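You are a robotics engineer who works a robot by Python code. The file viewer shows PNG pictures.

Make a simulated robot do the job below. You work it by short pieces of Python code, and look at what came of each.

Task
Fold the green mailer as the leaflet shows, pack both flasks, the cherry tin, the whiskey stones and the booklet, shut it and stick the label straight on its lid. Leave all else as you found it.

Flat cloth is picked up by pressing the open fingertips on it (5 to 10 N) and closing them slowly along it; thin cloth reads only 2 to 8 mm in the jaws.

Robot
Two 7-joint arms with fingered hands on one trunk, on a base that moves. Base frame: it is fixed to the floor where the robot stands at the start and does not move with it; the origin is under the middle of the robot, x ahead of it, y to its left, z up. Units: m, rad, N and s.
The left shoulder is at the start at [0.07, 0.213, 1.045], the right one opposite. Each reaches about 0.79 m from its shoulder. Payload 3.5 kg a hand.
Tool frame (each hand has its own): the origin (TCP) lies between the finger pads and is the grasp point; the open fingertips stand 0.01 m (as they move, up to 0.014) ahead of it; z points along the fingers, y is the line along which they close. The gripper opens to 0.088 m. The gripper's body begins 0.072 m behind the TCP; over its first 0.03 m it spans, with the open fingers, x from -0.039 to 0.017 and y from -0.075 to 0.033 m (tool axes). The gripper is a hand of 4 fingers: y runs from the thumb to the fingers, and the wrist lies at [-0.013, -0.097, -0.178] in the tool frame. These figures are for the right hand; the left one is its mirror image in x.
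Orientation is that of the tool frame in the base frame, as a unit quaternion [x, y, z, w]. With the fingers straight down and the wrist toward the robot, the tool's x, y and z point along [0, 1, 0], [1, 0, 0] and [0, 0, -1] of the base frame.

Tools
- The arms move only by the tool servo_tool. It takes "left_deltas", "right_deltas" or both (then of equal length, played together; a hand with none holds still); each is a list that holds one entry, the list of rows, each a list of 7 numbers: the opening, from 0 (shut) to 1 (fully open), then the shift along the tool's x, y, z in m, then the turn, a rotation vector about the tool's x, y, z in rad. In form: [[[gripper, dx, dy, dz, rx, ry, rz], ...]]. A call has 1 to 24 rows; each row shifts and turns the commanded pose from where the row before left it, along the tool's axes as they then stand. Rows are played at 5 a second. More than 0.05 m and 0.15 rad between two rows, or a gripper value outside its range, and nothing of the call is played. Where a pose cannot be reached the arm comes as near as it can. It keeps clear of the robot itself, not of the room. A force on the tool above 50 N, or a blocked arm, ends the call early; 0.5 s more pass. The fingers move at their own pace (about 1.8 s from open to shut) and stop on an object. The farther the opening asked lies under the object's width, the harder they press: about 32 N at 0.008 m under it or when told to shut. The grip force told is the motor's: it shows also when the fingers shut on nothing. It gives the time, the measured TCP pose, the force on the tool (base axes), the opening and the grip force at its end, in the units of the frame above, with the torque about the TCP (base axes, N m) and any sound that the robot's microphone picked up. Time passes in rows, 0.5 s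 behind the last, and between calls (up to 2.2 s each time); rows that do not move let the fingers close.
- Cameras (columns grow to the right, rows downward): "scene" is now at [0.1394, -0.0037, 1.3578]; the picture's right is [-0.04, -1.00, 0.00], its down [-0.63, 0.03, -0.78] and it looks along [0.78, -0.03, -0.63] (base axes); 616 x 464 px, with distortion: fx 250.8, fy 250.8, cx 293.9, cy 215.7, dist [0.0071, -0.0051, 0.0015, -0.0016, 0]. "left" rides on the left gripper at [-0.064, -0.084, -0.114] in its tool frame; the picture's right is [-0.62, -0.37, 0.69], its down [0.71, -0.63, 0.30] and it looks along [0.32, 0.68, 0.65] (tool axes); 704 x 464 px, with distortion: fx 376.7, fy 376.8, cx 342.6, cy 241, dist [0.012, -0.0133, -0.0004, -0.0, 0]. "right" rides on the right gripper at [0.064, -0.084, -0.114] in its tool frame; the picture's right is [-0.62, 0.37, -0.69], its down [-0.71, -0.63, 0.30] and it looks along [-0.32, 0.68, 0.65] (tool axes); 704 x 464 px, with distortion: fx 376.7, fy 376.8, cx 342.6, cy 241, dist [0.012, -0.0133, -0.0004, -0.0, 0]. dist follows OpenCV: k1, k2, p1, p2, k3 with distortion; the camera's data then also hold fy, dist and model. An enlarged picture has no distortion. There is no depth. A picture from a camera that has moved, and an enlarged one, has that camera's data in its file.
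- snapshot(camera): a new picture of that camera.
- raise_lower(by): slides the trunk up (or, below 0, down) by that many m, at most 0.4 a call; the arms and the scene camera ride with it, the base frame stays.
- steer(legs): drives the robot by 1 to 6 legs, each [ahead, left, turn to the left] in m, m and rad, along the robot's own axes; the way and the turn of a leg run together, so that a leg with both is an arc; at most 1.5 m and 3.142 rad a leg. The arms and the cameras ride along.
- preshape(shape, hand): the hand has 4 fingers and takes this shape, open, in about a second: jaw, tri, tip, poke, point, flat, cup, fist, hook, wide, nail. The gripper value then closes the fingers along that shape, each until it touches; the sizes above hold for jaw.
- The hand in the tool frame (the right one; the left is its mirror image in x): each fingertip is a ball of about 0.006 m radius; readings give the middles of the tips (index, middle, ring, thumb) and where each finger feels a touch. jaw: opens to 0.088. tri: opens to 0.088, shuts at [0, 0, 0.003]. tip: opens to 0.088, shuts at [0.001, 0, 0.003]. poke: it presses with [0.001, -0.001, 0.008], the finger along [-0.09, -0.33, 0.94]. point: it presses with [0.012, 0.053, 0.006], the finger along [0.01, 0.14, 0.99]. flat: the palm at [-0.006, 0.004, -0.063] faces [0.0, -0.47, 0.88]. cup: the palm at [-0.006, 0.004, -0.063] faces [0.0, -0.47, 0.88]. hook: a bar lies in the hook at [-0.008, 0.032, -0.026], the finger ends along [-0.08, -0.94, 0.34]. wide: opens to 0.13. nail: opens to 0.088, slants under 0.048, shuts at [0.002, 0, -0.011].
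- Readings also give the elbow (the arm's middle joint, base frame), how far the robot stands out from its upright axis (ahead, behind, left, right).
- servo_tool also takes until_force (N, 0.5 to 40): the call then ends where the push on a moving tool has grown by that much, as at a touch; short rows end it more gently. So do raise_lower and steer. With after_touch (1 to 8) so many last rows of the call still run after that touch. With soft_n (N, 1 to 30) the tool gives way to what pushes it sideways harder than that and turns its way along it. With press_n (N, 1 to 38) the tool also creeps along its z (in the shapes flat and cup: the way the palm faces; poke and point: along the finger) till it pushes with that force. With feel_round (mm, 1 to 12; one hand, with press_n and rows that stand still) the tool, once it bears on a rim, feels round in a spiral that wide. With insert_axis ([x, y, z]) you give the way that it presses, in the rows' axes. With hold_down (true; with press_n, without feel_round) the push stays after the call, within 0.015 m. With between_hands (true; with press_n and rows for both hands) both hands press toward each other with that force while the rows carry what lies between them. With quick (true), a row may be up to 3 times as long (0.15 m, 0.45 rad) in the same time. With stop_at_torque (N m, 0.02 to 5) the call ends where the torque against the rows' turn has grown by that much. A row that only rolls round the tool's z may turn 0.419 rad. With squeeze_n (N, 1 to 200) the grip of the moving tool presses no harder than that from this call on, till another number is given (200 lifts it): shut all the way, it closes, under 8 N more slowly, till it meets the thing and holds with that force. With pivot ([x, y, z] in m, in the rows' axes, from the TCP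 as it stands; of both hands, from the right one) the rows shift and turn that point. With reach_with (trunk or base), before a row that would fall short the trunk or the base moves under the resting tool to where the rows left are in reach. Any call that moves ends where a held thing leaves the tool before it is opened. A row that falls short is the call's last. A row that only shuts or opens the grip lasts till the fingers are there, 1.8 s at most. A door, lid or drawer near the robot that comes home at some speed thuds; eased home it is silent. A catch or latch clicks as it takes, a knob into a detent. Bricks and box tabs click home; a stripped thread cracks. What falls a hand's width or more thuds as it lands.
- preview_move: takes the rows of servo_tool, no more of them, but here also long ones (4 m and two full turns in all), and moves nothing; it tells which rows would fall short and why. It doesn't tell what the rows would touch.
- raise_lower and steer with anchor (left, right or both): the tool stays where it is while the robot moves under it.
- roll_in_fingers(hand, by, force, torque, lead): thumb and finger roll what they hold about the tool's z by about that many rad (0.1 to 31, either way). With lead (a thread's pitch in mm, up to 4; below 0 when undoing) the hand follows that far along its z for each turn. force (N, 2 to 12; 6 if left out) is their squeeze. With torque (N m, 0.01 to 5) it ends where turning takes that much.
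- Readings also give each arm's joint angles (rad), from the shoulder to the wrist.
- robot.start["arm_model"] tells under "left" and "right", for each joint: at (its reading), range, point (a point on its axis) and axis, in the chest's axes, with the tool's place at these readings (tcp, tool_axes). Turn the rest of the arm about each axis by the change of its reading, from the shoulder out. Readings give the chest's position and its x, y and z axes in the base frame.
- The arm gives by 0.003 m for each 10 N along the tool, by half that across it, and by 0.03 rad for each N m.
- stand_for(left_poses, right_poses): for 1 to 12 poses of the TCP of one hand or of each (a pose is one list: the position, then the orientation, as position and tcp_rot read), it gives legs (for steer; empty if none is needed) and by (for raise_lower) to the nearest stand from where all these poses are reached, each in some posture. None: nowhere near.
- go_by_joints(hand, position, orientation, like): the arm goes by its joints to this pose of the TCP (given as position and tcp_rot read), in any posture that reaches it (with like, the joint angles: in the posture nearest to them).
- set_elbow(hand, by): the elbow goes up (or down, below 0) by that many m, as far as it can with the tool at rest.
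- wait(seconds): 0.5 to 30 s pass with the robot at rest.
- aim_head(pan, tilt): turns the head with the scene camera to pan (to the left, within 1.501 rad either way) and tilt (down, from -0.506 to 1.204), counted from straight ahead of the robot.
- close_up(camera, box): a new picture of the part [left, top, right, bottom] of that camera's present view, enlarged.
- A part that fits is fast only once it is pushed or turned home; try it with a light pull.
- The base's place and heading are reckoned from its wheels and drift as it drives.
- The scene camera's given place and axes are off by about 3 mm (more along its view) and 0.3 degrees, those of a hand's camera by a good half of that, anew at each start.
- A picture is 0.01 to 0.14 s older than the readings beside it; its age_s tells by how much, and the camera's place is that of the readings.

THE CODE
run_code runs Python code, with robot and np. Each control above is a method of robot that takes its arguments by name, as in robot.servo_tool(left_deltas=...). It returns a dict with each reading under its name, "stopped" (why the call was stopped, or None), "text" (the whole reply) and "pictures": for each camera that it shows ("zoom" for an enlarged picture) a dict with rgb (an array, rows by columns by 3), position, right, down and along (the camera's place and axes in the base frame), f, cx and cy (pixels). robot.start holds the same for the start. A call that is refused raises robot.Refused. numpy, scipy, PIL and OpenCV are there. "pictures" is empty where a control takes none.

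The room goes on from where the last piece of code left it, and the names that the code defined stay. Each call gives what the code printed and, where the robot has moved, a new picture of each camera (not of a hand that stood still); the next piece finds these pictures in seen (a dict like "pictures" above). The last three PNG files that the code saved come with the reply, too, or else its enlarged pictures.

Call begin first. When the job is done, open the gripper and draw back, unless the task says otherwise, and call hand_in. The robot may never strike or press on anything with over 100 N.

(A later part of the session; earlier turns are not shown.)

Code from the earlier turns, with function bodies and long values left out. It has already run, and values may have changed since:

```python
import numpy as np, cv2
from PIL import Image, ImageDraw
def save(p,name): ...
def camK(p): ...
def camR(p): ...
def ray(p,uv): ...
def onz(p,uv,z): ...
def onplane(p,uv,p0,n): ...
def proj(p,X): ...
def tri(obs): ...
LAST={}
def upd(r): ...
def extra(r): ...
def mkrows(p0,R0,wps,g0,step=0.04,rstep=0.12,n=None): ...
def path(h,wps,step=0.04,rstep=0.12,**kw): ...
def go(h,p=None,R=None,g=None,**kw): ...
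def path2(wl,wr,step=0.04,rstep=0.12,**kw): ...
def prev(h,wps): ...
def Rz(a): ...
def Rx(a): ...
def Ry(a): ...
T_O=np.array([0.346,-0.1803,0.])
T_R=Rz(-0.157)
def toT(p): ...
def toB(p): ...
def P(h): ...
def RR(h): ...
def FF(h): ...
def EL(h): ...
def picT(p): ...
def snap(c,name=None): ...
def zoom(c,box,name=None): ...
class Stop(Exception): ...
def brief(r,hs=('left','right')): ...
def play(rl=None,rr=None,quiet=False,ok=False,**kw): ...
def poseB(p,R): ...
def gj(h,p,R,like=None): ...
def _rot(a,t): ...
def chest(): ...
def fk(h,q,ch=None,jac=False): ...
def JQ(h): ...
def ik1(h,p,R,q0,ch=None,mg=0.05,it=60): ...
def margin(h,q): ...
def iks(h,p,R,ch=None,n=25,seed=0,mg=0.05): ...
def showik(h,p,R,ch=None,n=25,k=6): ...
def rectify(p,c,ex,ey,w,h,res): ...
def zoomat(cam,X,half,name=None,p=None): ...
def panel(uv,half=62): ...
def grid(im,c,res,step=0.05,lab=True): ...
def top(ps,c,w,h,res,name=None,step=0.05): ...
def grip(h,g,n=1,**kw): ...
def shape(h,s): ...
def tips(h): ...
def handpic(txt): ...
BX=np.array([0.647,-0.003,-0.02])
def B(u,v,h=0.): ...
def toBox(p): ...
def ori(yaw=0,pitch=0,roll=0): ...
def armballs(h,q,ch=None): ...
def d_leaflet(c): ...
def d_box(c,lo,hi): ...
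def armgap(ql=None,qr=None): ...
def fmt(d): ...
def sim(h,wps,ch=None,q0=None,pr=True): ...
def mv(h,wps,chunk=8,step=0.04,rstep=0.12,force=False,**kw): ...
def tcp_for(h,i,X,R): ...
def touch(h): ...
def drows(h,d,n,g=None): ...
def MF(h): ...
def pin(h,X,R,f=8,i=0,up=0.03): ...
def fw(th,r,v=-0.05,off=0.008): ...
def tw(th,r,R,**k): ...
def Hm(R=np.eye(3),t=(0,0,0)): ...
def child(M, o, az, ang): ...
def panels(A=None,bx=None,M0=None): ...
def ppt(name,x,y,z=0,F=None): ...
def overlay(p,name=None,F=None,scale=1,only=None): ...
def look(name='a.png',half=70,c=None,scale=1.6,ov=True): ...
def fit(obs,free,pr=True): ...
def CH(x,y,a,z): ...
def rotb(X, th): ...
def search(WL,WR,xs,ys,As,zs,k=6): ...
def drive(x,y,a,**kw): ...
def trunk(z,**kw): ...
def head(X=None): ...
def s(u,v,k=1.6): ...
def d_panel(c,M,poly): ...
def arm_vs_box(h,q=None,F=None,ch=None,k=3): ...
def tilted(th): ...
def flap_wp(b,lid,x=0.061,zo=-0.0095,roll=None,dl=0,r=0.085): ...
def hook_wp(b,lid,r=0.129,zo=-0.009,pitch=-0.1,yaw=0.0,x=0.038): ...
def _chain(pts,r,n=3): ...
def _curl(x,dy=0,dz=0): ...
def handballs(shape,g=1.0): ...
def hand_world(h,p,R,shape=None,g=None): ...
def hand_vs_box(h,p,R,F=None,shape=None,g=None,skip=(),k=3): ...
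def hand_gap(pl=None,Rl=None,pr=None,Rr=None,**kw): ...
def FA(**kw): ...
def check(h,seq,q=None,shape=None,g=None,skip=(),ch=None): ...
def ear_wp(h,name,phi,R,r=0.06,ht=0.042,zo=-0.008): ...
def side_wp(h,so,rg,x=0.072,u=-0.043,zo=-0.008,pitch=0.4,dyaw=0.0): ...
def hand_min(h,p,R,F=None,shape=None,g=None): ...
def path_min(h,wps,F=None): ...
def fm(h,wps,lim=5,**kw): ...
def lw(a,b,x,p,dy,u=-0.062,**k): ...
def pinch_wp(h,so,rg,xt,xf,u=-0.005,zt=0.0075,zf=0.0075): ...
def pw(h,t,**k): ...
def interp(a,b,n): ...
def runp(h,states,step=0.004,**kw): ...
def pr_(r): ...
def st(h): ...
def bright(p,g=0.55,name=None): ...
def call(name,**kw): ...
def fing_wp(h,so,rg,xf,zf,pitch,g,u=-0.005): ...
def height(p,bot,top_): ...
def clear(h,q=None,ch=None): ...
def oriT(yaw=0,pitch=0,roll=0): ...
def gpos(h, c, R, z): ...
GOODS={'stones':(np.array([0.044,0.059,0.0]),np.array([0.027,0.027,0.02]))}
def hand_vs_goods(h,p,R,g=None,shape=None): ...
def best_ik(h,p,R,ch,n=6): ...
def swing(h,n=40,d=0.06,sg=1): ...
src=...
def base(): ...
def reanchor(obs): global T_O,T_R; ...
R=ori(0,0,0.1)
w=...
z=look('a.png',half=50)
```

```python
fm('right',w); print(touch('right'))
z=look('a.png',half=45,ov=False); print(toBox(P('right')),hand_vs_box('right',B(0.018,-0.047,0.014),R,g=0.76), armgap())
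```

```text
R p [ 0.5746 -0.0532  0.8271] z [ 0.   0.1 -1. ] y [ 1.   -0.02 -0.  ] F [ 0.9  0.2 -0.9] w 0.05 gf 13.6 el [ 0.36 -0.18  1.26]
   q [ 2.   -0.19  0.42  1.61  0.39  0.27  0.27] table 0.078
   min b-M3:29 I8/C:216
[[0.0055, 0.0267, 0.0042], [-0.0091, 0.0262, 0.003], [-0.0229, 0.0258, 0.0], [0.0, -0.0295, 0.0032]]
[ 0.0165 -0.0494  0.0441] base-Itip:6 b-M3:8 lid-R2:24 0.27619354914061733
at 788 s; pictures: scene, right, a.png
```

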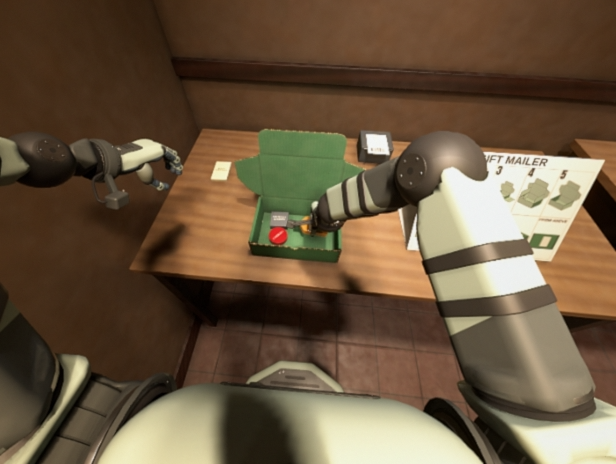

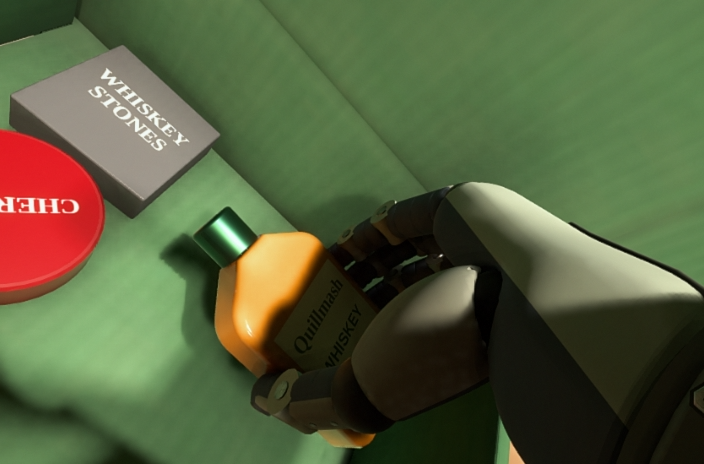

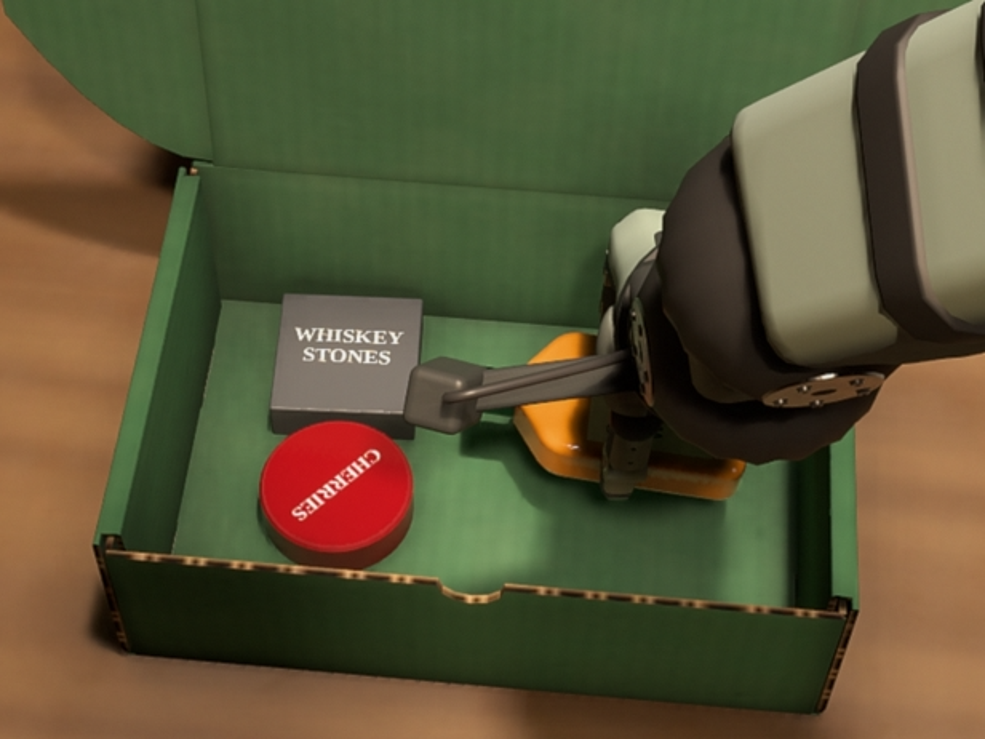

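```python
go('right',B(0.019,-0.046,0.024),R,step=0.01,until_force=2.5)
go('right',B(0.019,-0.046,0.009),R,step=0.004,until_force=2.5); print(toBox(P('right')))
if toBox(P('right'))[2]<0.02:
    grip('right',0.73,n=2); print(touch('right'))
    go('right',P('right')+[0,0,0.03],step=0.012,quiet=True)
    fm('right',[(B(-0.01,-0.04,0.07),ori(0,0,0),None)])
    pr=snap('right'); top(pr,B(0.0,-0.02,0.019),0.24,0.18,0.0003,'a.png',step=0.02)
```

```text
R p [ 0.5782 -0.0489  0.8071] z [ 0.   0.1 -1. ] y [ 1.   -0.02 -0.  ] F [-0.1 -0.1 -0.8] w 0.05 gf 14.3 el [ 0.36 -0.17  1.24]
R p [ 0.5783 -0.0489  0.7985] z [ 0.   0.1 -1. ] y [ 1.   -0.02 -0.  ] F [ 0.3 -0.4  0.3] w 0.0499 gf 13.9 el [ 0.37 -0.17  1.23]
  !! stopped in row 4 (right hand): the force on the tool changed by as much as was asked; the commanded pose now lies on the row's line, as far along as the tool got []
[ 0.0202 -0.045   0.0155]
R p [ 0.5782 -0.0488  0.7988] z [ 0.   0.1 -1. ] y [ 1.   -0.02 -0.  ] F [-0.3 -0.5 -0.1] w 0.0661 gf 0.0 el [ 0.37 -0.17  1.23]
None
R p [ 0.5456 -0.0431  0.8546] z [ 0.  0. -1.] y [ 1.   -0.03  0.  ] F [ 0.2  0.3 -0.4] w 0.0661 gf 0.1 el [ 0.35 -0.17  1.28]
   q [ 2.07 -0.22  0.56  1.7   0.62  0.25  0.32] 
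   min lid-M3:16 Itip/C:224
at 795 s; pictures: scene, right, a.png
```

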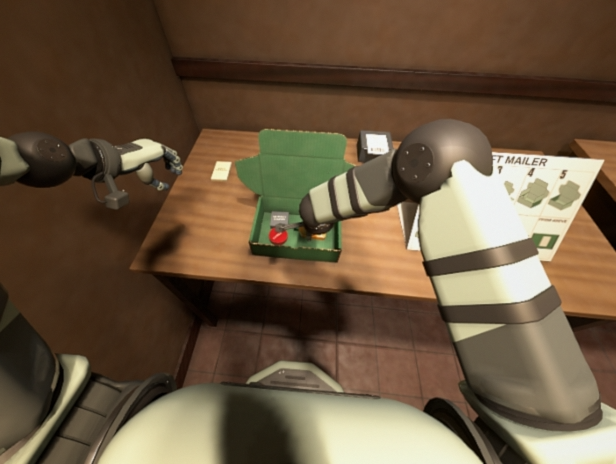

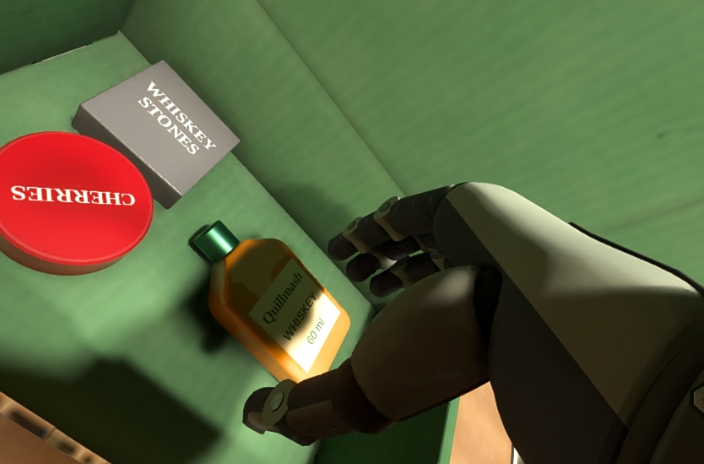

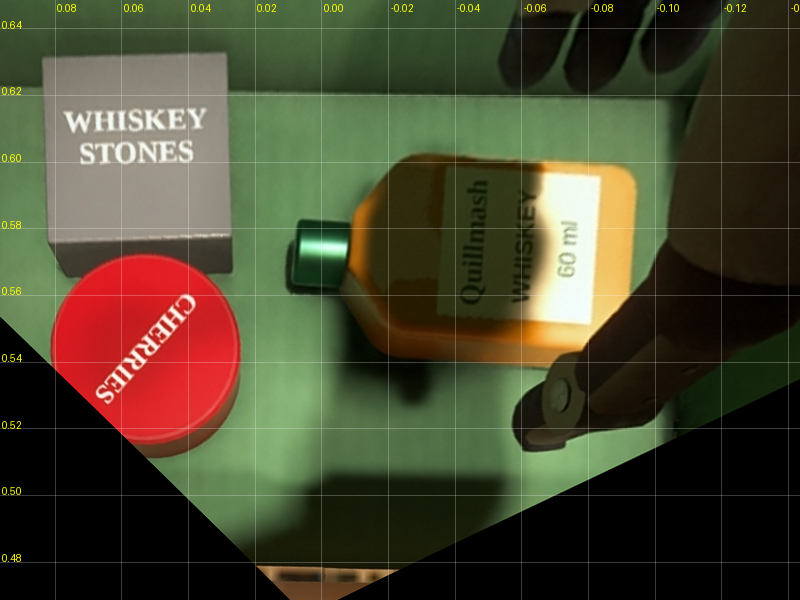

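```python
R0=ori(0,0,0)
grip('right',0,n=2,squeeze_n=8)
fm('right',[(B(-0.039,-0.031,0.05),R0,None)],lim=3)
go('right',B(-0.039,-0.031,0.015),R0,step=0.008,until_force=2.5); print(toBox(P('right')))
go('right',B(-0.003,-0.031,0.015),R0,step=0.005,until_force=2.2); print(toBox(P('right')),touch('right'))
go('right',P('right')+[-0.008,0,0.0],step=0.008,quiet=True)
go('right',P('right')+[0,0,0.05],step=0.02,quiet=True)
pr=snap('right'); top(pr,B(0.0,-0.02,0.019),0.24,0.18,0.0003,'a.png',step=0.02)
```

```text
R p [ 0.5459 -0.0433  0.8542] z [ 0.  0. -1.] y [ 1.   -0.03  0.  ] F [ 0.4 -0.6 -0.2] w 0.0 gf 8.1 el [ 0.35 -0.17  1.28]
R p [ 0.5215 -0.032   0.8322] z [ 0.   -0.01 -1.  ] y [ 1.   -0.02  0.  ] F [-0.3 -0.4 -0.6] w 0.0 gf 8.0 el [ 0.36 -0.16  1.26]
   q [ 2.   -0.23  0.63  1.73  0.72  0.34  0.35] 
   min f-T3:20 Itip/C:225
R p [ 0.5194 -0.0338  0.7979] z [-0.01  0.   -1.  ] y [ 1.   -0.02 -0.01] F [-1.7 -0.1 -0.5] w 0.0 gf 8.1 el [ 0.37 -0.17  1.22]
[-0.039  -0.0311  0.0149]
R p [ 0.5553 -0.0334  0.7984] z [-0. -0. -1.] y [ 1.   -0.02 -0.  ] F [-0.6  0.4  0.2] w 0.0 gf 8.1 el [ 0.37 -0.17  1.22]
[-0.0031 -0.03    0.0154] [None, [-0.0113, 0.0196, -0.004], None, None]
at 805 s; pictures: scene, right, a.png
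```

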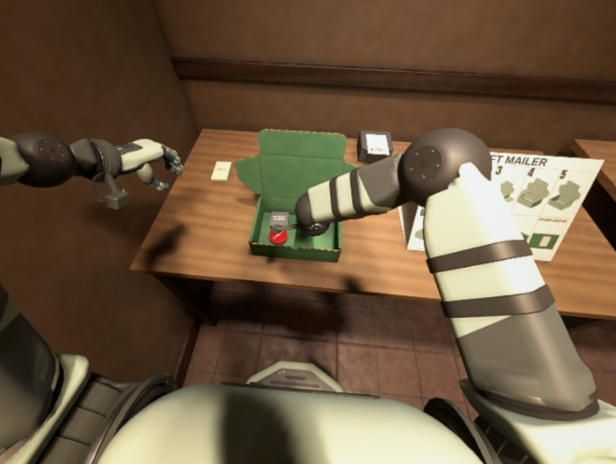

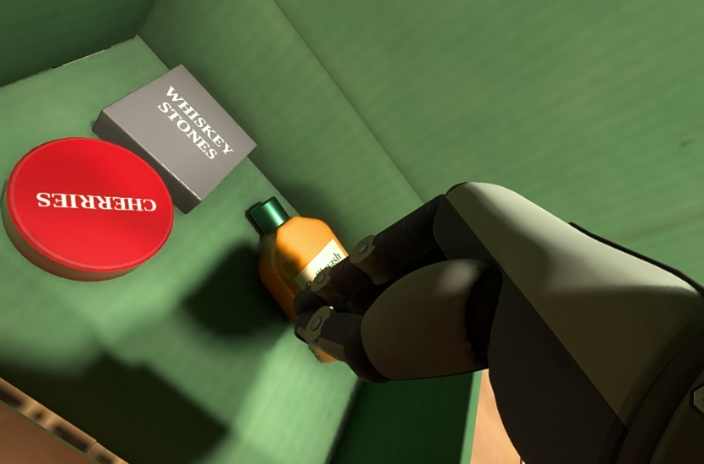

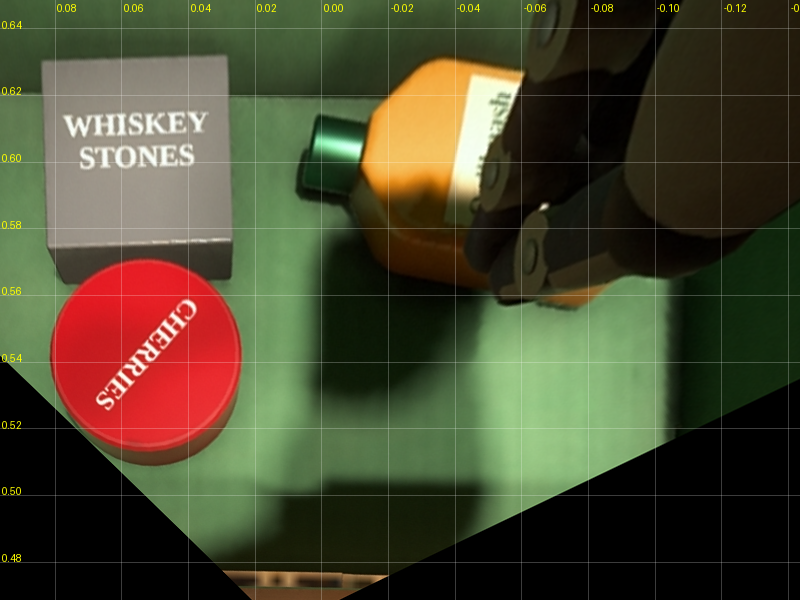

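```python
fm('right',[(B(-0.022,-0.058,0.045),R0,None)],lim=3)
go('right',B(-0.022,-0.058,0.015),R0,step=0.008,until_force=2.5,quiet=True); print(toBox(P('right')))
go('right',B(0.001,-0.058,0.015),R0,step=0.004,until_force=2.2); print(toBox(P('right')),touch('right'))
go('right',P('right')+[-0.008,0,0.0],step=0.008,quiet=True)
fm('right',[(B(-0.015,-0.058,0.12),R0,None),((0.49,-0.2,1.0),ori(0.1,0.1),0.9)])
z=look('a.png',half=45,ov=False); top(z,[0.56,0.0,0.802],0.32,0.24,0.0004,'b.png',step=0.02)
```

```text
R p [ 0.5354 -0.062   0.8268] z [ 0.01 -0.   -1.  ] y [ 1.   -0.02  0.01] F [ 0.7 -0.4  0.7] w 0.0 gf 8.5 el [ 0.37 -0.19  1.25]
   q [ 1.97 -0.12  0.61  1.74  0.68  0.39  0.24] table 0.079
   min ir-R3:29 Itip/C:229
[-0.0205 -0.0561  0.0163]
R p [ 0.5567 -0.0626  0.7971] z [ 0.01 -0.   -1.  ] y [ 1.   -0.02  0.01] F [-0.3  0.8  0.9] w 0.0 gf 7.7 el [ 0.37 -0.19  1.22]
[-0.0011 -0.0592  0.0141] [None, [-0.0114, 0.0218, -0.0061], None, None]
R p [ 0.4923 -0.2     0.9996] z [ 0.09  0.01 -1.  ] y [0.99 0.07 0.09] F [-0.9  0.1  0.2] w 0.0809 gf 0.0 el [ 0.25 -0.37  1.38]
   q [ 2.59  0.48  0.52  2.3   0.61  0.33 -0.13] 
   min base-Itip:16 Itip/C:222
at 813 s; pictures: scene, right, a.png, b.png
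```

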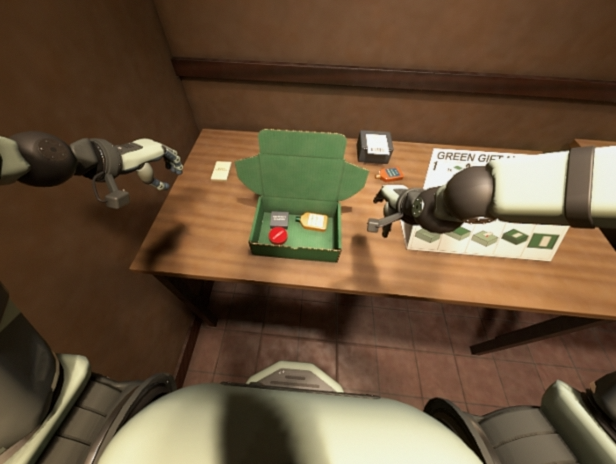

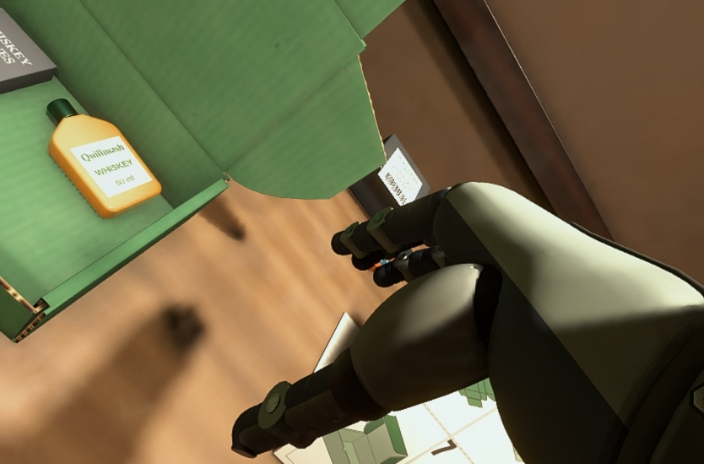

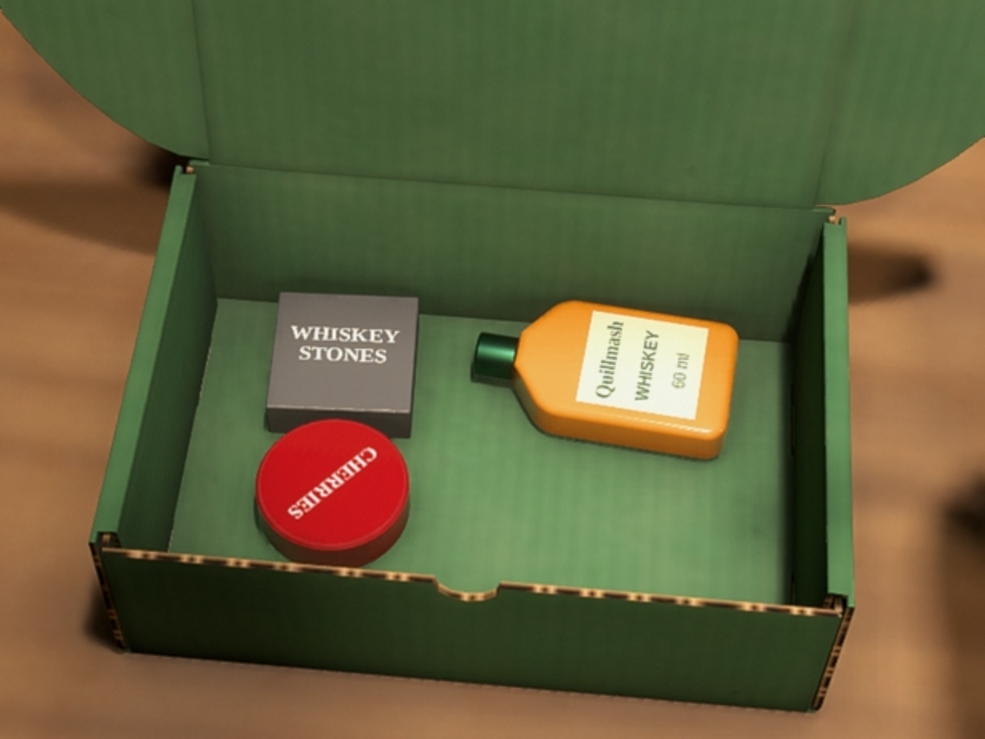

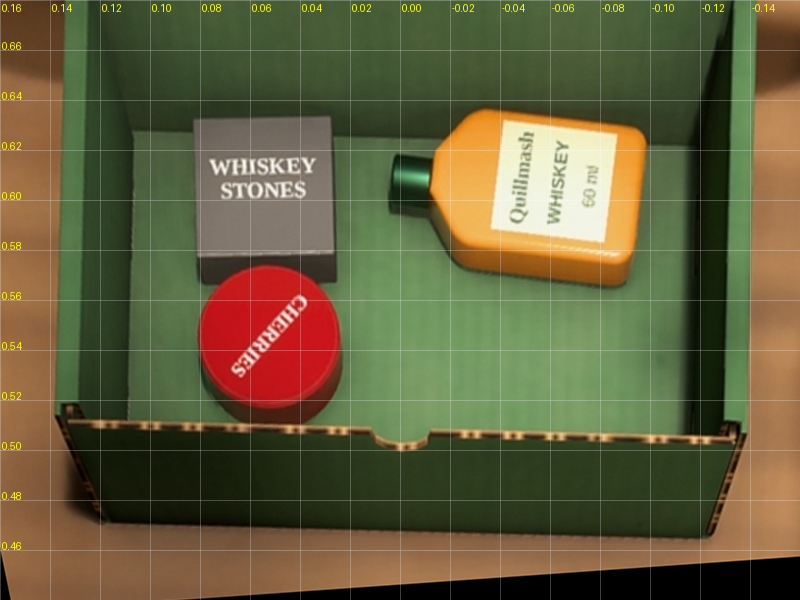

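```python
GOODS['whis']=(np.array([0.048,-0.043,0.0]),np.array([0.030,0.052,0.019]))
fm('right',[((0.52,-0.26,1.10),oriT(0.0,0.3,0.1),0.85)])
drive(0.02,-0.33,0.0); trunk(1.26); drive(base()[0],base()[1],0.5); brief(LAST)
c=CH(0.335,-0.33,0.5,1.26)
for x in (0.1,0.2,0.335):
    c=CH(x,-0.33,0.5,1.26); print(x,fmt(clear('left',None,c)),arm_vs_box('left',ch=c,k=1),'|',fmt(clear('right',None,c)),arm_vs_box('right',ch=c,k=1))
```

```text
R p [ 0.5165 -0.2613  1.1004] z [ 0.3   0.09 -0.95] y [ 0.95 -0.02  0.3 ] F [ 0.4 -1.  -0.4] w 0.0738 gf 0.0 el [ 0.17 -0.45  1.36]
   q [ 2.88  0.8   0.48  2.28  0.69  0.27 -0.3 ] 
   min dr-M6:103 C/C:355
base [ 0.0189 -0.3264 -0.011 ] None []
chest [ 0.0239 -0.327   1.2603] None
base [ 0.0202 -0.3245  0.498 ] None []
L p [0.2944 0.1438 1.1894] z [ 0.25  0.02 -0.97] y [0.96 0.09 0.25] F [ 0.9 -0.5  0.1] w 0.0255 gf 0.1 el [ 0.07 -0.03  1.53]
R p [ 0.5671 -0.2903  1.1997] z [ 0.22  0.22 -0.95] y [0.85 0.44 0.3 ] F [-0.9  0.6  0. ] w 0.0761 gf 0.1 el [ 0.35 -0.62  1.46]
0.1  tuck:0.303(b15) |  tuck:0.240(b15)
0.2  tuck:0.224(b15) |  tuck:0.259(b15)
0.335  tuck:0.155(b15) |  tuck:0.283(b16)
at 821 s; pictures: scene, right, left
```

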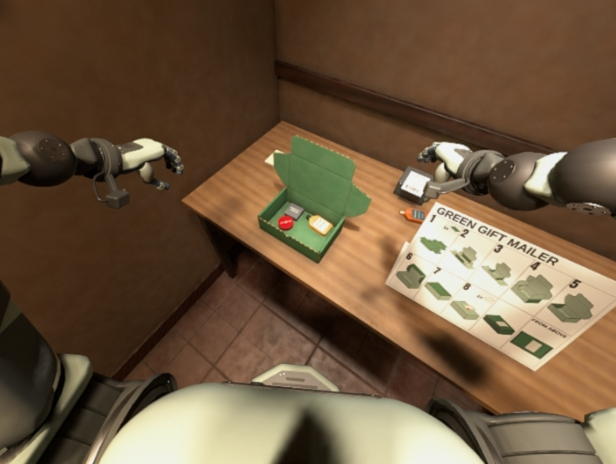

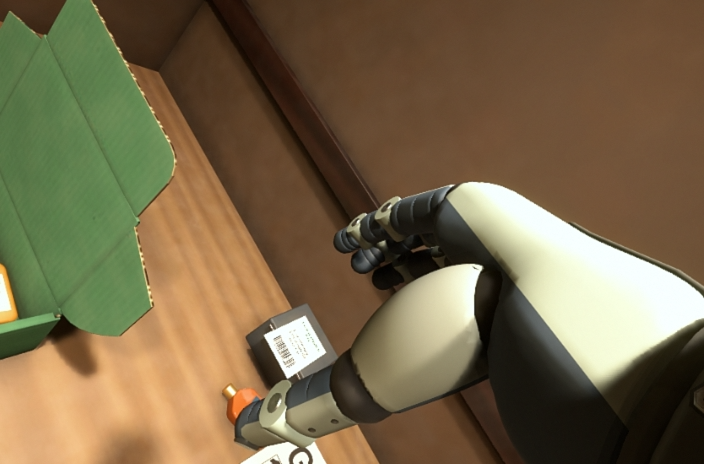

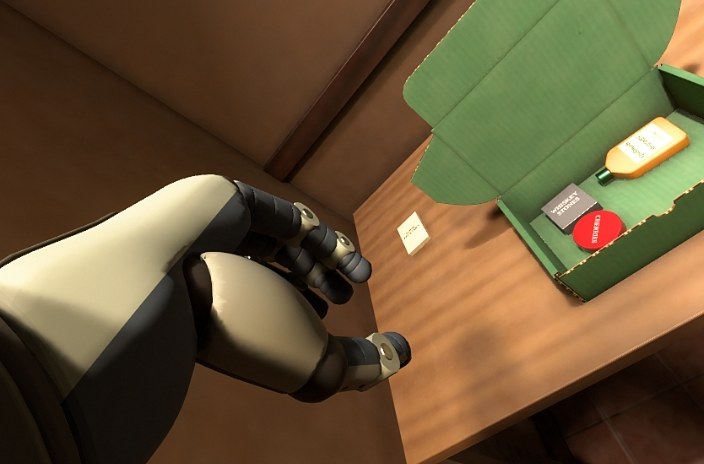

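```python
drive(0.33,-0.33,base()[2]); brief(LAST); head([0.85,-0.3,0.8])
ps=snap('scene'); zs=zoomat('scene',[0.89,-0.31,0.81],42,p=ps)
Image.fromarray(zs['rgb']).resize((1232,924),Image.BICUBIC).save('a.png')
top(zs,[0.89,-0.32,0.799],0.24,0.2,0.00025,'b.png',step=0.01)
Ra=oriT(0.24,0,0.2)
w=[((0.91,-0.40,1.08),oriT(0.3,0.1,0.2),None),((0.89,-0.43,0.92),Ra,None),((0.865,-0.42,0.85),Ra,None),((0.85,-0.355,0.796),Ra,None)]
sim('right',w); print(prev('right',w))
```

```text
base [ 0.3206 -0.3305  0.487 ] None []
L p [0.6023 0.1372 1.1886] z [ 0.24  0.02 -0.97] y [0.97 0.08 0.24] F [-0.4  0.2 -0.9] w 0.0255 gf 0.0 el [ 0.37 -0.03  1.53]
R p [ 0.8728 -0.2969  1.1985] z [ 0.22  0.22 -0.95] y [0.85 0.43 0.29] F [ 0.1 -0.1 -0.1] w 0.0761 gf 0.0 el [ 0.65 -0.63  1.46]
right sim err 0.000 mg 0.11 leaf 0.021 table 0.045 disp 0.018 q [ 1.54  0.8   0.47  1.81 -0.09  0.7  -0.64] el [ 0.77 -0.56  1.23]
every row is in reach
right fingertips at the last pose, as now bent (base frame): [[1.17, -0.669, 0.794], [1.17, -0.683, 0.791], [1.172, -0.697, 0.791], [1.083, -0.68, 0.793]]
at 825 s; pictures: scene, right, left, a.png, b.png
```

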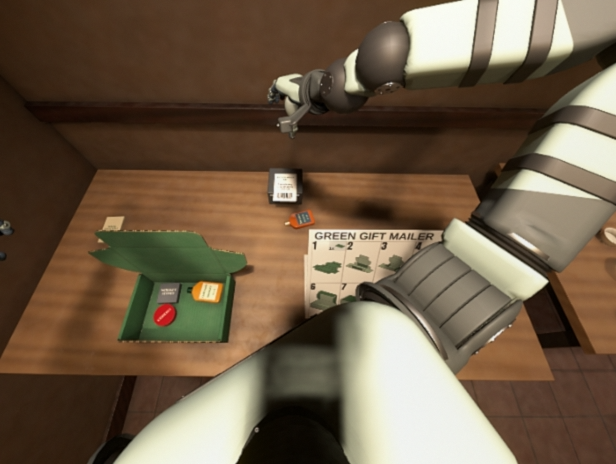

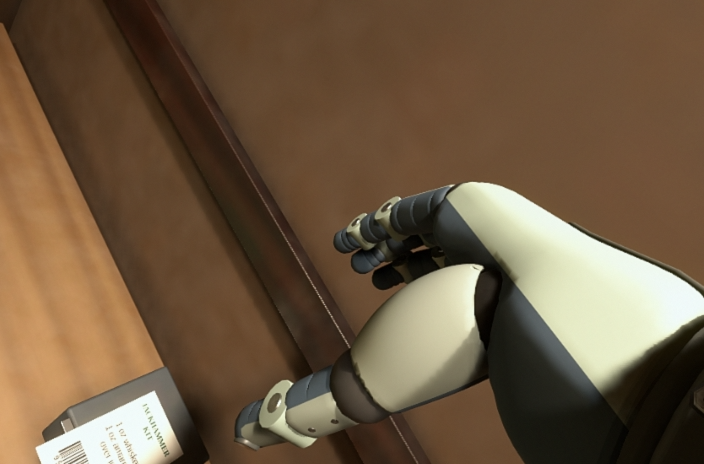

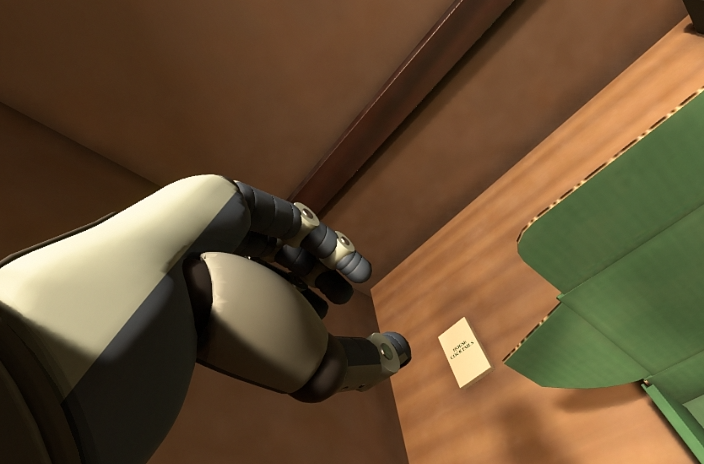

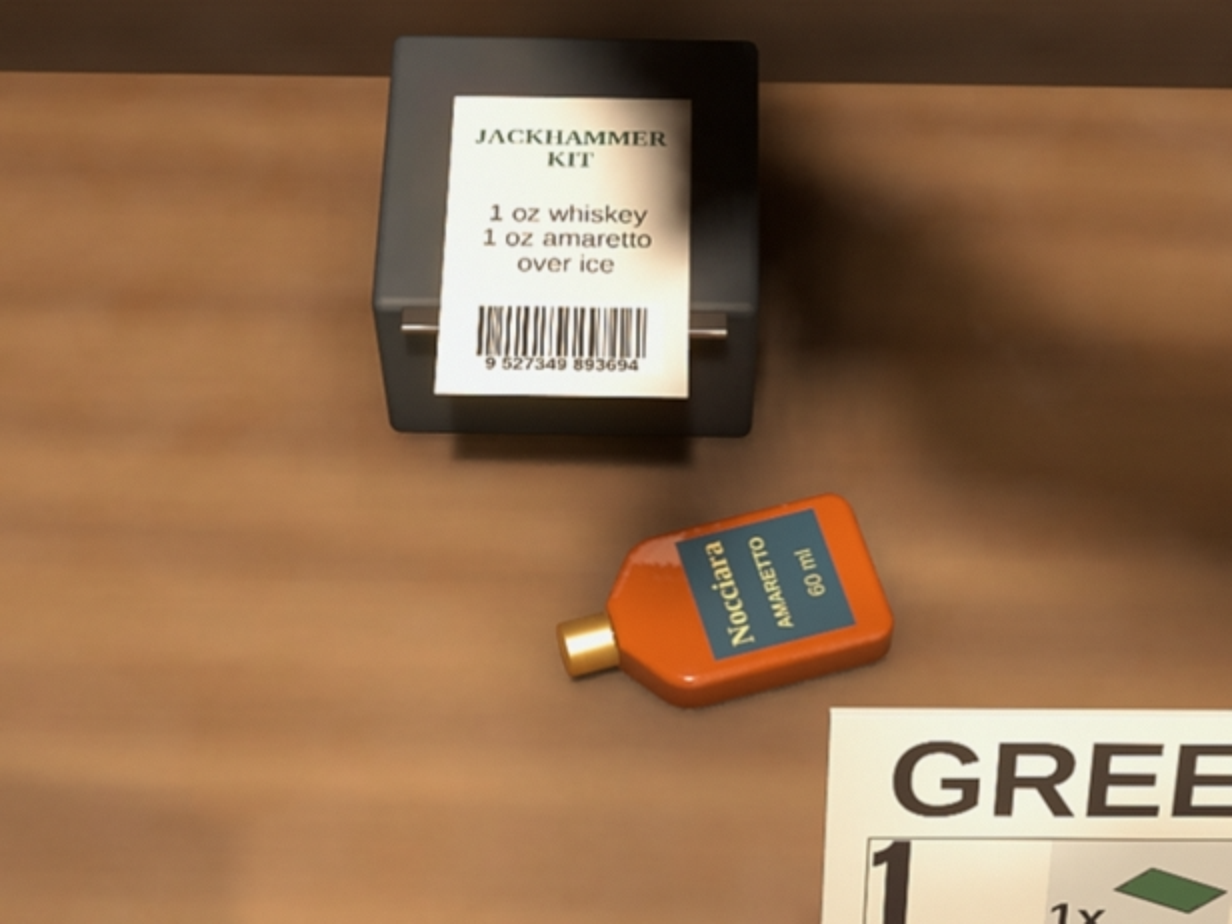

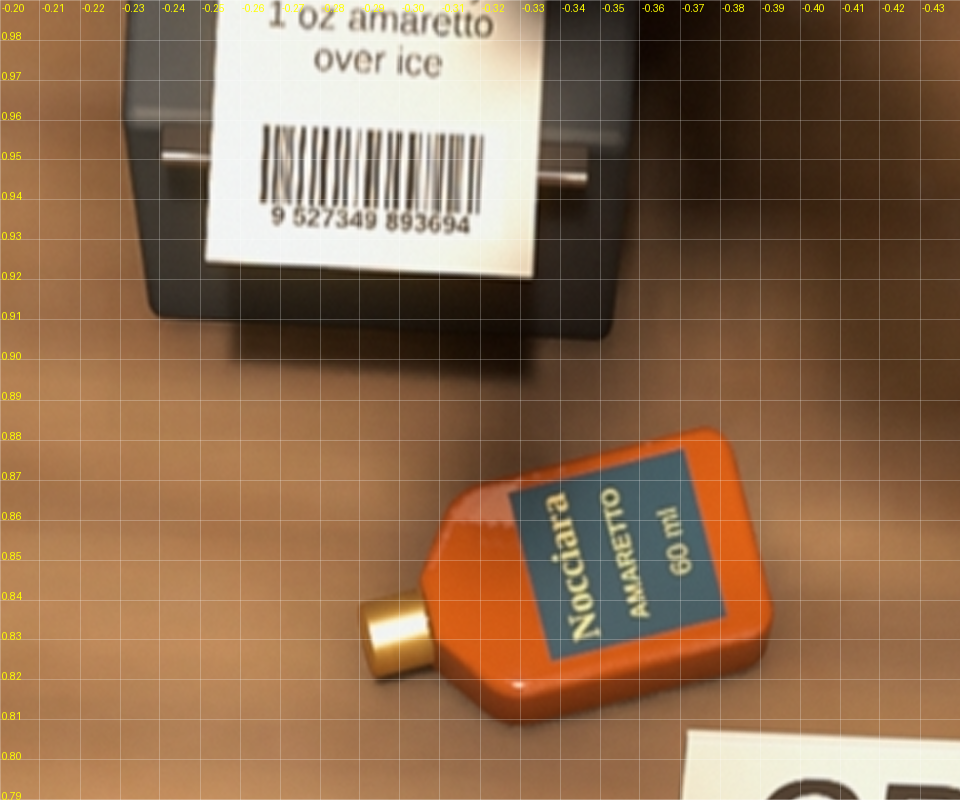

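```python
def hand_vs_disp(h,p,R,g=None,shape=None,dy=0):
    best=(9,'')
    for k,(c,r) in hand_world(h,p,R,shape,g).items():
        for n,lo,hi in(('disp',[0.913,-0.355+dy,0.78],[1.04,-0.232+dy,0.853]),('bar',[0.904,-0.343+dy,0.845],[0.92,-0.243+dy,0.854]),('label',[0.882,-0.33+dy,0.847],[1.0,-0.25+dy,0.856])):
            d=d_box(c,lo,hi)-r
            if d<best[0]: best=(d,n+'-'+k)
    return '%s:%.0f'%(best[1],best[0]*1000)
ax=np.array([np.cos(-1.332),np.sin(-1.332),0]); G=np.array([0.851,-0.354,0.7955])
for d,dz in((0,0),(0.01,0.01),(0.02,0.02),(0.03,0.035),(0.04,0.06),(0.05,0.09)):
    print(d,dz,hand_vs_disp('right',G+ax*d+[0,0,dz],Ra,0.8),hand_vs_disp('right',G+ax*d+[0,0,dz],Ra,0.58))
mv('right',[((0.91,-0.40,1.08),oriT(0.3,0.1,0.2),0.8),((0.89,-0.43,0.93),Ra,None)],chunk=3,step=0.035)
sim('right',[(G+ax*0.05+[0,0,0.09],Ra,None),(G+ax*0.03+[0,0,0.03],Ra,None),(G,Ra,None)])
```

```text
0 0 disp-M3:4 disp-M3:7
0.01 0.01 disp-M6:6 disp-M3:9
0.02 0.02 disp-M6:11 disp-M4:16
0.03 0.035 disp-I8:16 disp-I6:22
0.04 0.06 disp-Itip:22 disp-I8:29
0.05 0.09 disp-Itip:41 disp-Itip:46
R p [ 0.8914 -0.4278  0.9285] z [-0.04  0.19 -0.98] y [0.97 0.24 0.  ] F [-0.1 -0.1  0.5] w 0.0702 gf 0.1 el [ 0.7  -0.68  1.3 ]
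   q [ 2.24  1.23  0.26  2.03  0.28  0.44 -0.8 ] leaf 0.068
right sim err 0.000 mg 0.47 leaf 0.022 table 0.044 disp 0.018 q [ 1.54  0.81  0.48  1.8  -0.09  0.69 -0.65] el [ 0.77 -0.57  1.23]
at 829 s; pictures: scene, right
```

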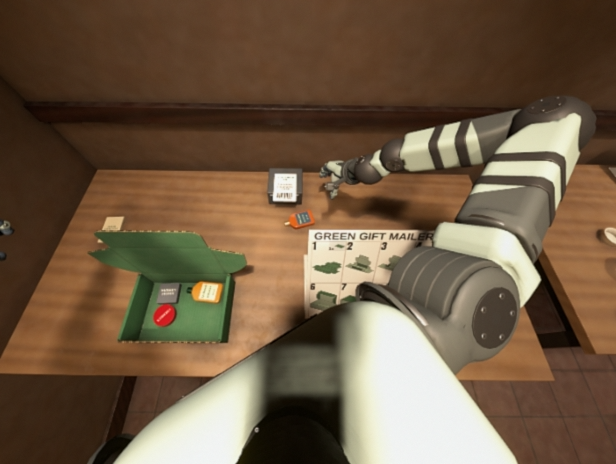

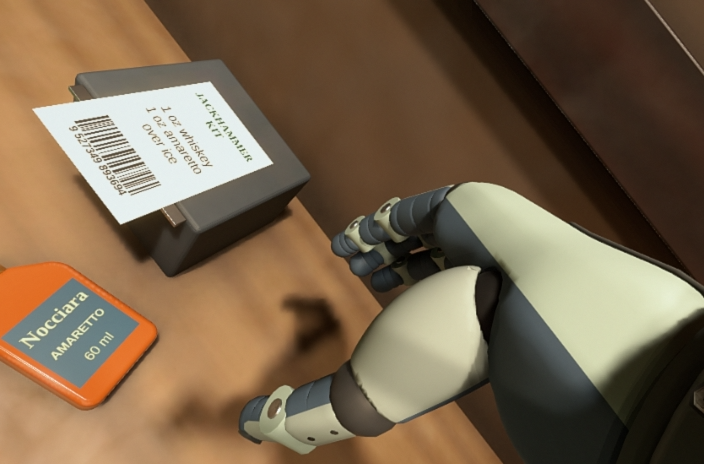

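```python
prL=picT(seen['right'])
S2=lambda u,v:((u+0.5)/2-0.5,(v+0.5)/2-0.5)
LAB=[]
for a,b in (((435,393),(33,108)),((688,397),(121,224)),((691,100),(273,163)),((455,96),(209,82))):
    LAB.append(tri([(zs,S2(*a)),(prL,b)])) 
print(LAB)
top(prL,[0.87,-0.35,0.799],0.16,0.14,0.0002,'a.png',step=0.01)
mv('right',[(G+ax*0.05+[0,0,0.085],Ra,0.78),(G+ax*0.035+[0,0,0.035],Ra,None)],chunk=2,step=0.02)
```

```text
[(array([ 0.8863, -0.2562,  0.8568]), [0.0007, 0.0007]), (array([ 0.8833, -0.3315,  0.8557]), [0.0006, 0.0006]), (array([ 0.9966, -0.3365,  0.8554]), [0.0001, 0.0001]), (array([ 0.9992, -0.2613,  0.856 ]), [0.0009, 0.0009])]
R p [ 0.8584 -0.387   0.832 ] z [-0.05  0.19 -0.98] y [0.97 0.24 0.  ] F [0.2 0.6 0.4] w 0.0682 gf 0.0 el [ 0.76 -0.61  1.26]
   q [ 1.71  0.96  0.39  1.91 -0.08  0.64 -0.74] leaf 0.028 disp 0.046
at 832 s; pictures: scene, right, a.png
```

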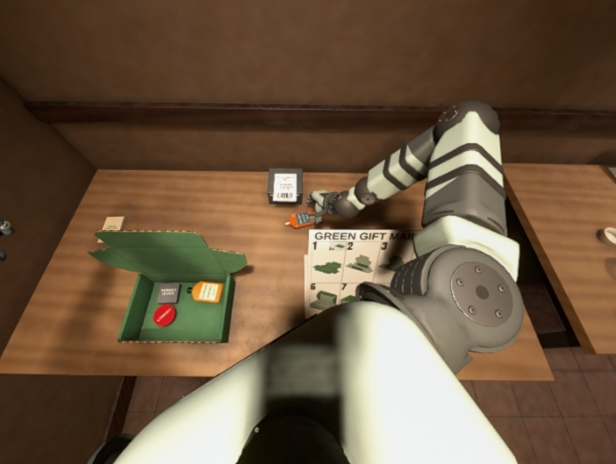

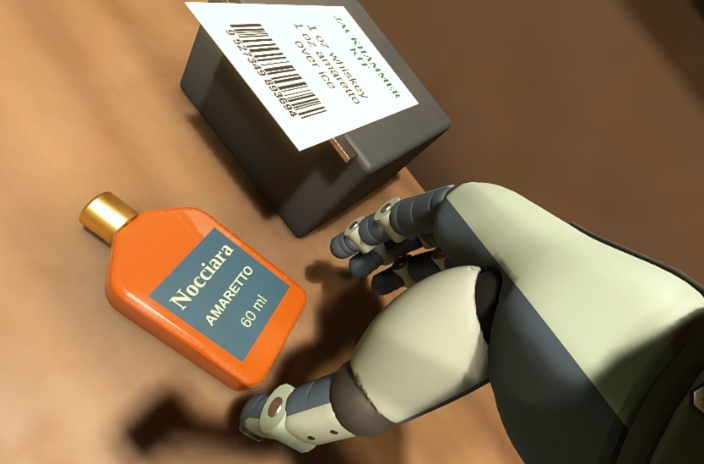

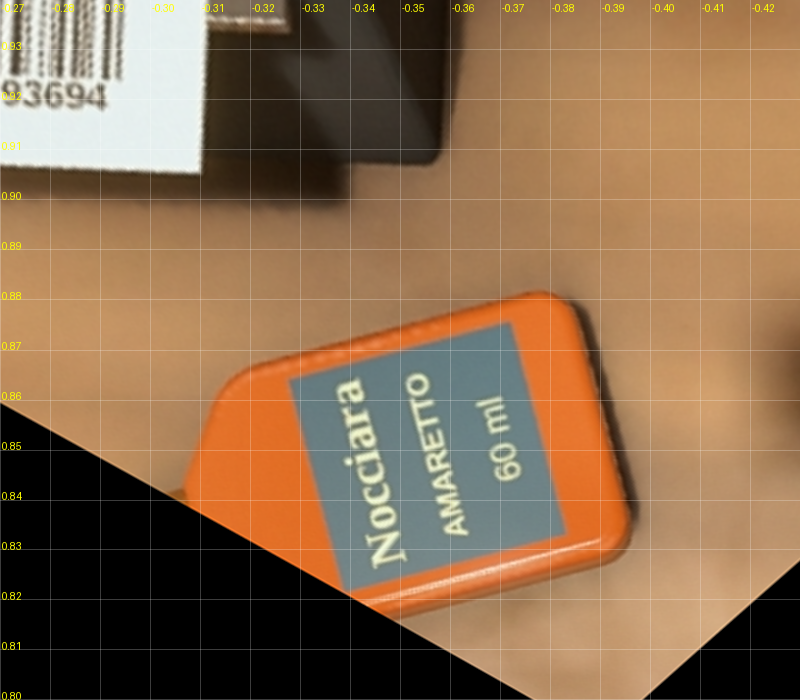

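```python
G=np.array([0.8483,-0.3555,0.7958])
go('right',G+ax*0.022+[0,0,0.012],Ra,step=0.008,until_force=3,quiet=True)
go('right',G+ax*0.011,Ra,step=0.006,until_force=3); print(hand_vs_disp('right',P('right'),RR('right')),touch('right'),fmt(clear('right')))
grip('right',0,n=4,squeeze_n=10); print(touch('right'))
go('right',P('right')+ax*0.04+[0,0,0.0005],step=0.008); print(touch('right'),fmt(clear('right')))
grip('right',0.78,n=3)
pr=snap('right'); top(pr,[0.86,-0.39,0.799],0.16,0.14,0.0002,'a.png',step=0.01)
```

```text
R p [ 0.8505 -0.3671  0.7954] z [-0.06  0.19 -0.98] y [ 0.97  0.24 -0.01] F [ 0.3  0.9 -0.7] w 0.0682 gf 0.1 el [ 0.76 -0.58  1.23]
disp-M6:11 None leaf 0.021 table 0.043 disp 0.025
R p [ 0.8506 -0.3669  0.7955] z [-0.06  0.19 -0.98] y [ 0.97  0.24 -0.01] F [ 0.2  0.  -0.6] w 0.0507 gf 9.5 el [ 0.76 -0.58  1.23]
[[0.0053, 0.0292, 0.0026], [-0.0088, 0.0282, 0.0024], [-0.0218, 0.0274, 0.0008], [0.0011, -0.0277, 0.0032]]
R p [ 0.8586 -0.406   0.7963] z [-0.06  0.19 -0.98] y [ 0.97  0.24 -0.01] F [ 0.4 -0.2  0.7] w 0.0502 gf 9.9 el [ 0.75 -0.6   1.23]
[[0.0064, 0.0292, 0.0034], [-0.0088, 0.0289, 0.0027], [-0.0209, 0.0277, 0.0011], [-0.0003, -0.027, 0.0023]] leaf 0.021 table 0.043 disp 0.057
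R p [ 0.8585 -0.4059  0.7965] z [-0.06  0.19 -0.98] y [ 0.97  0.24 -0.01] F [ 1.2 -0.2 -0.6] w 0.0677 gf 0.1 el [ 0.75 -0.6   1.23]
at 840 s; pictures: scene, right, a.png
```

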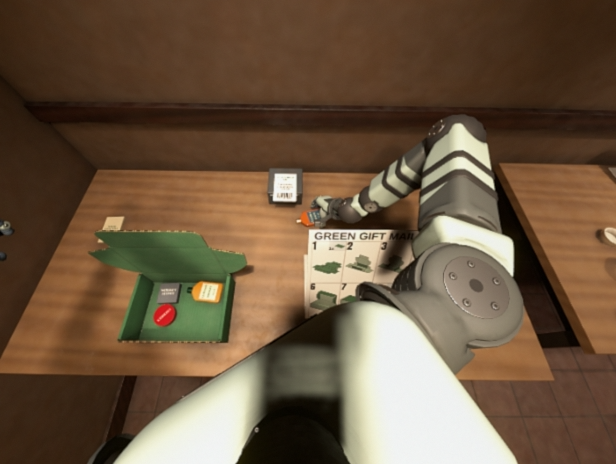

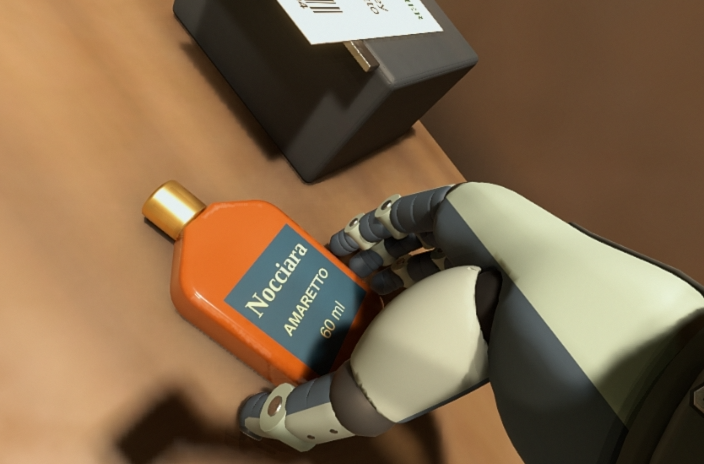

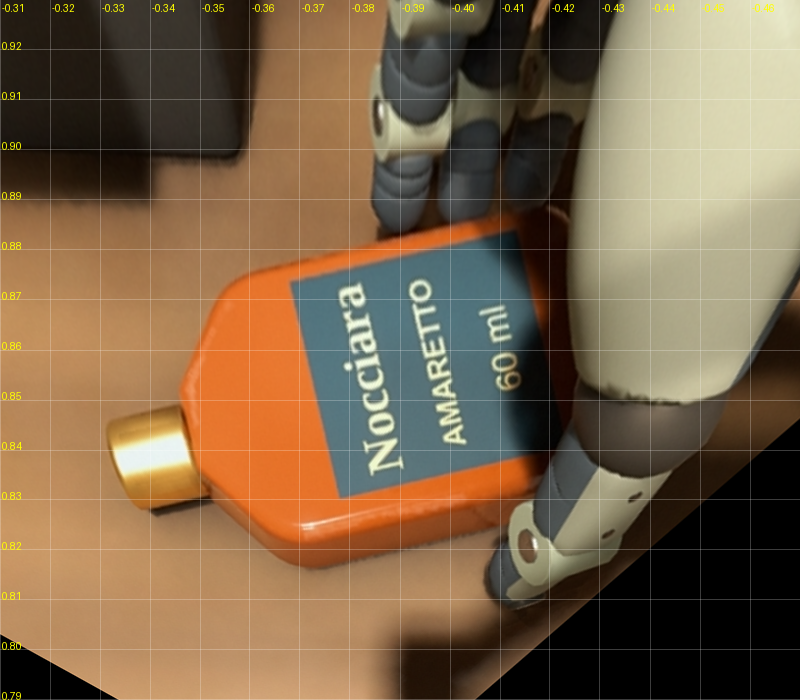

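```python
Ra=oriT(0.228,0,0.1); G=np.array([0.856,-0.391,0.7953])
print(hand_vs_disp('right',G,Ra,0.78))
go('right',G,Ra,step=0.006,until_force=3); print(fmt(clear('right')))
grip('right',0,n=4,squeeze_n=14); print(touch('right'))
go('right',P('right')+[0.006,-0.02,0.012],step=0.008,quiet=True)
mv('right',[((0.875,-0.44,0.86),Ra,None),((0.90,-0.44,0.95),Ra,None)],chunk=3,step=0.025); print(touch('right'))
call('wait',seconds=0.6); print(MF('right'),LAST['right_grip_width'])
```

```text
disp-I8:24
R p [ 0.8579 -0.3887  0.7941] z [-0.02  0.1  -1.  ] y [0.98 0.22 0.  ] F [-0.7 -0.7  0.1] w 0.0677 gf 0.0 el [ 0.76 -0.58  1.23]
leaf 0.023 table 0.044 disp 0.038
R p [ 0.8579 -0.3887  0.794 ] z [-0.02  0.1  -1.  ] y [0.98 0.22 0.  ] F [0.2 0.2 0.1] w 0.0507 gf 13.8 el [ 0.76 -0.58  1.23]
[[0.0045, 0.0276, 0.003], [-0.0091, 0.028, 0.0027], [-0.0232, 0.0262, 0.0008], [0.0009, -0.0278, 0.0033]]
R p [ 0.9003 -0.4406  0.9488] z [-0.02  0.1  -1.  ] y [0.97 0.23 0.  ] F [-0.8  0.3 -0.9] w 0.0507 gf 13.8 el [ 0.7  -0.68  1.32]
   q [ 2.34  1.2   0.26  2.05  0.44  0.47 -0.74] 
[[0.0047, 0.0282, 0.0032], [-0.0094, 0.027, 0.0028], [-0.0233, 0.027, -0.0003], [-0.0009, -0.0281, 0.0025]]
[-0.2526 -0.0647 -0.69  ] 0.0507
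at 848 s; pictures: scene, right
```

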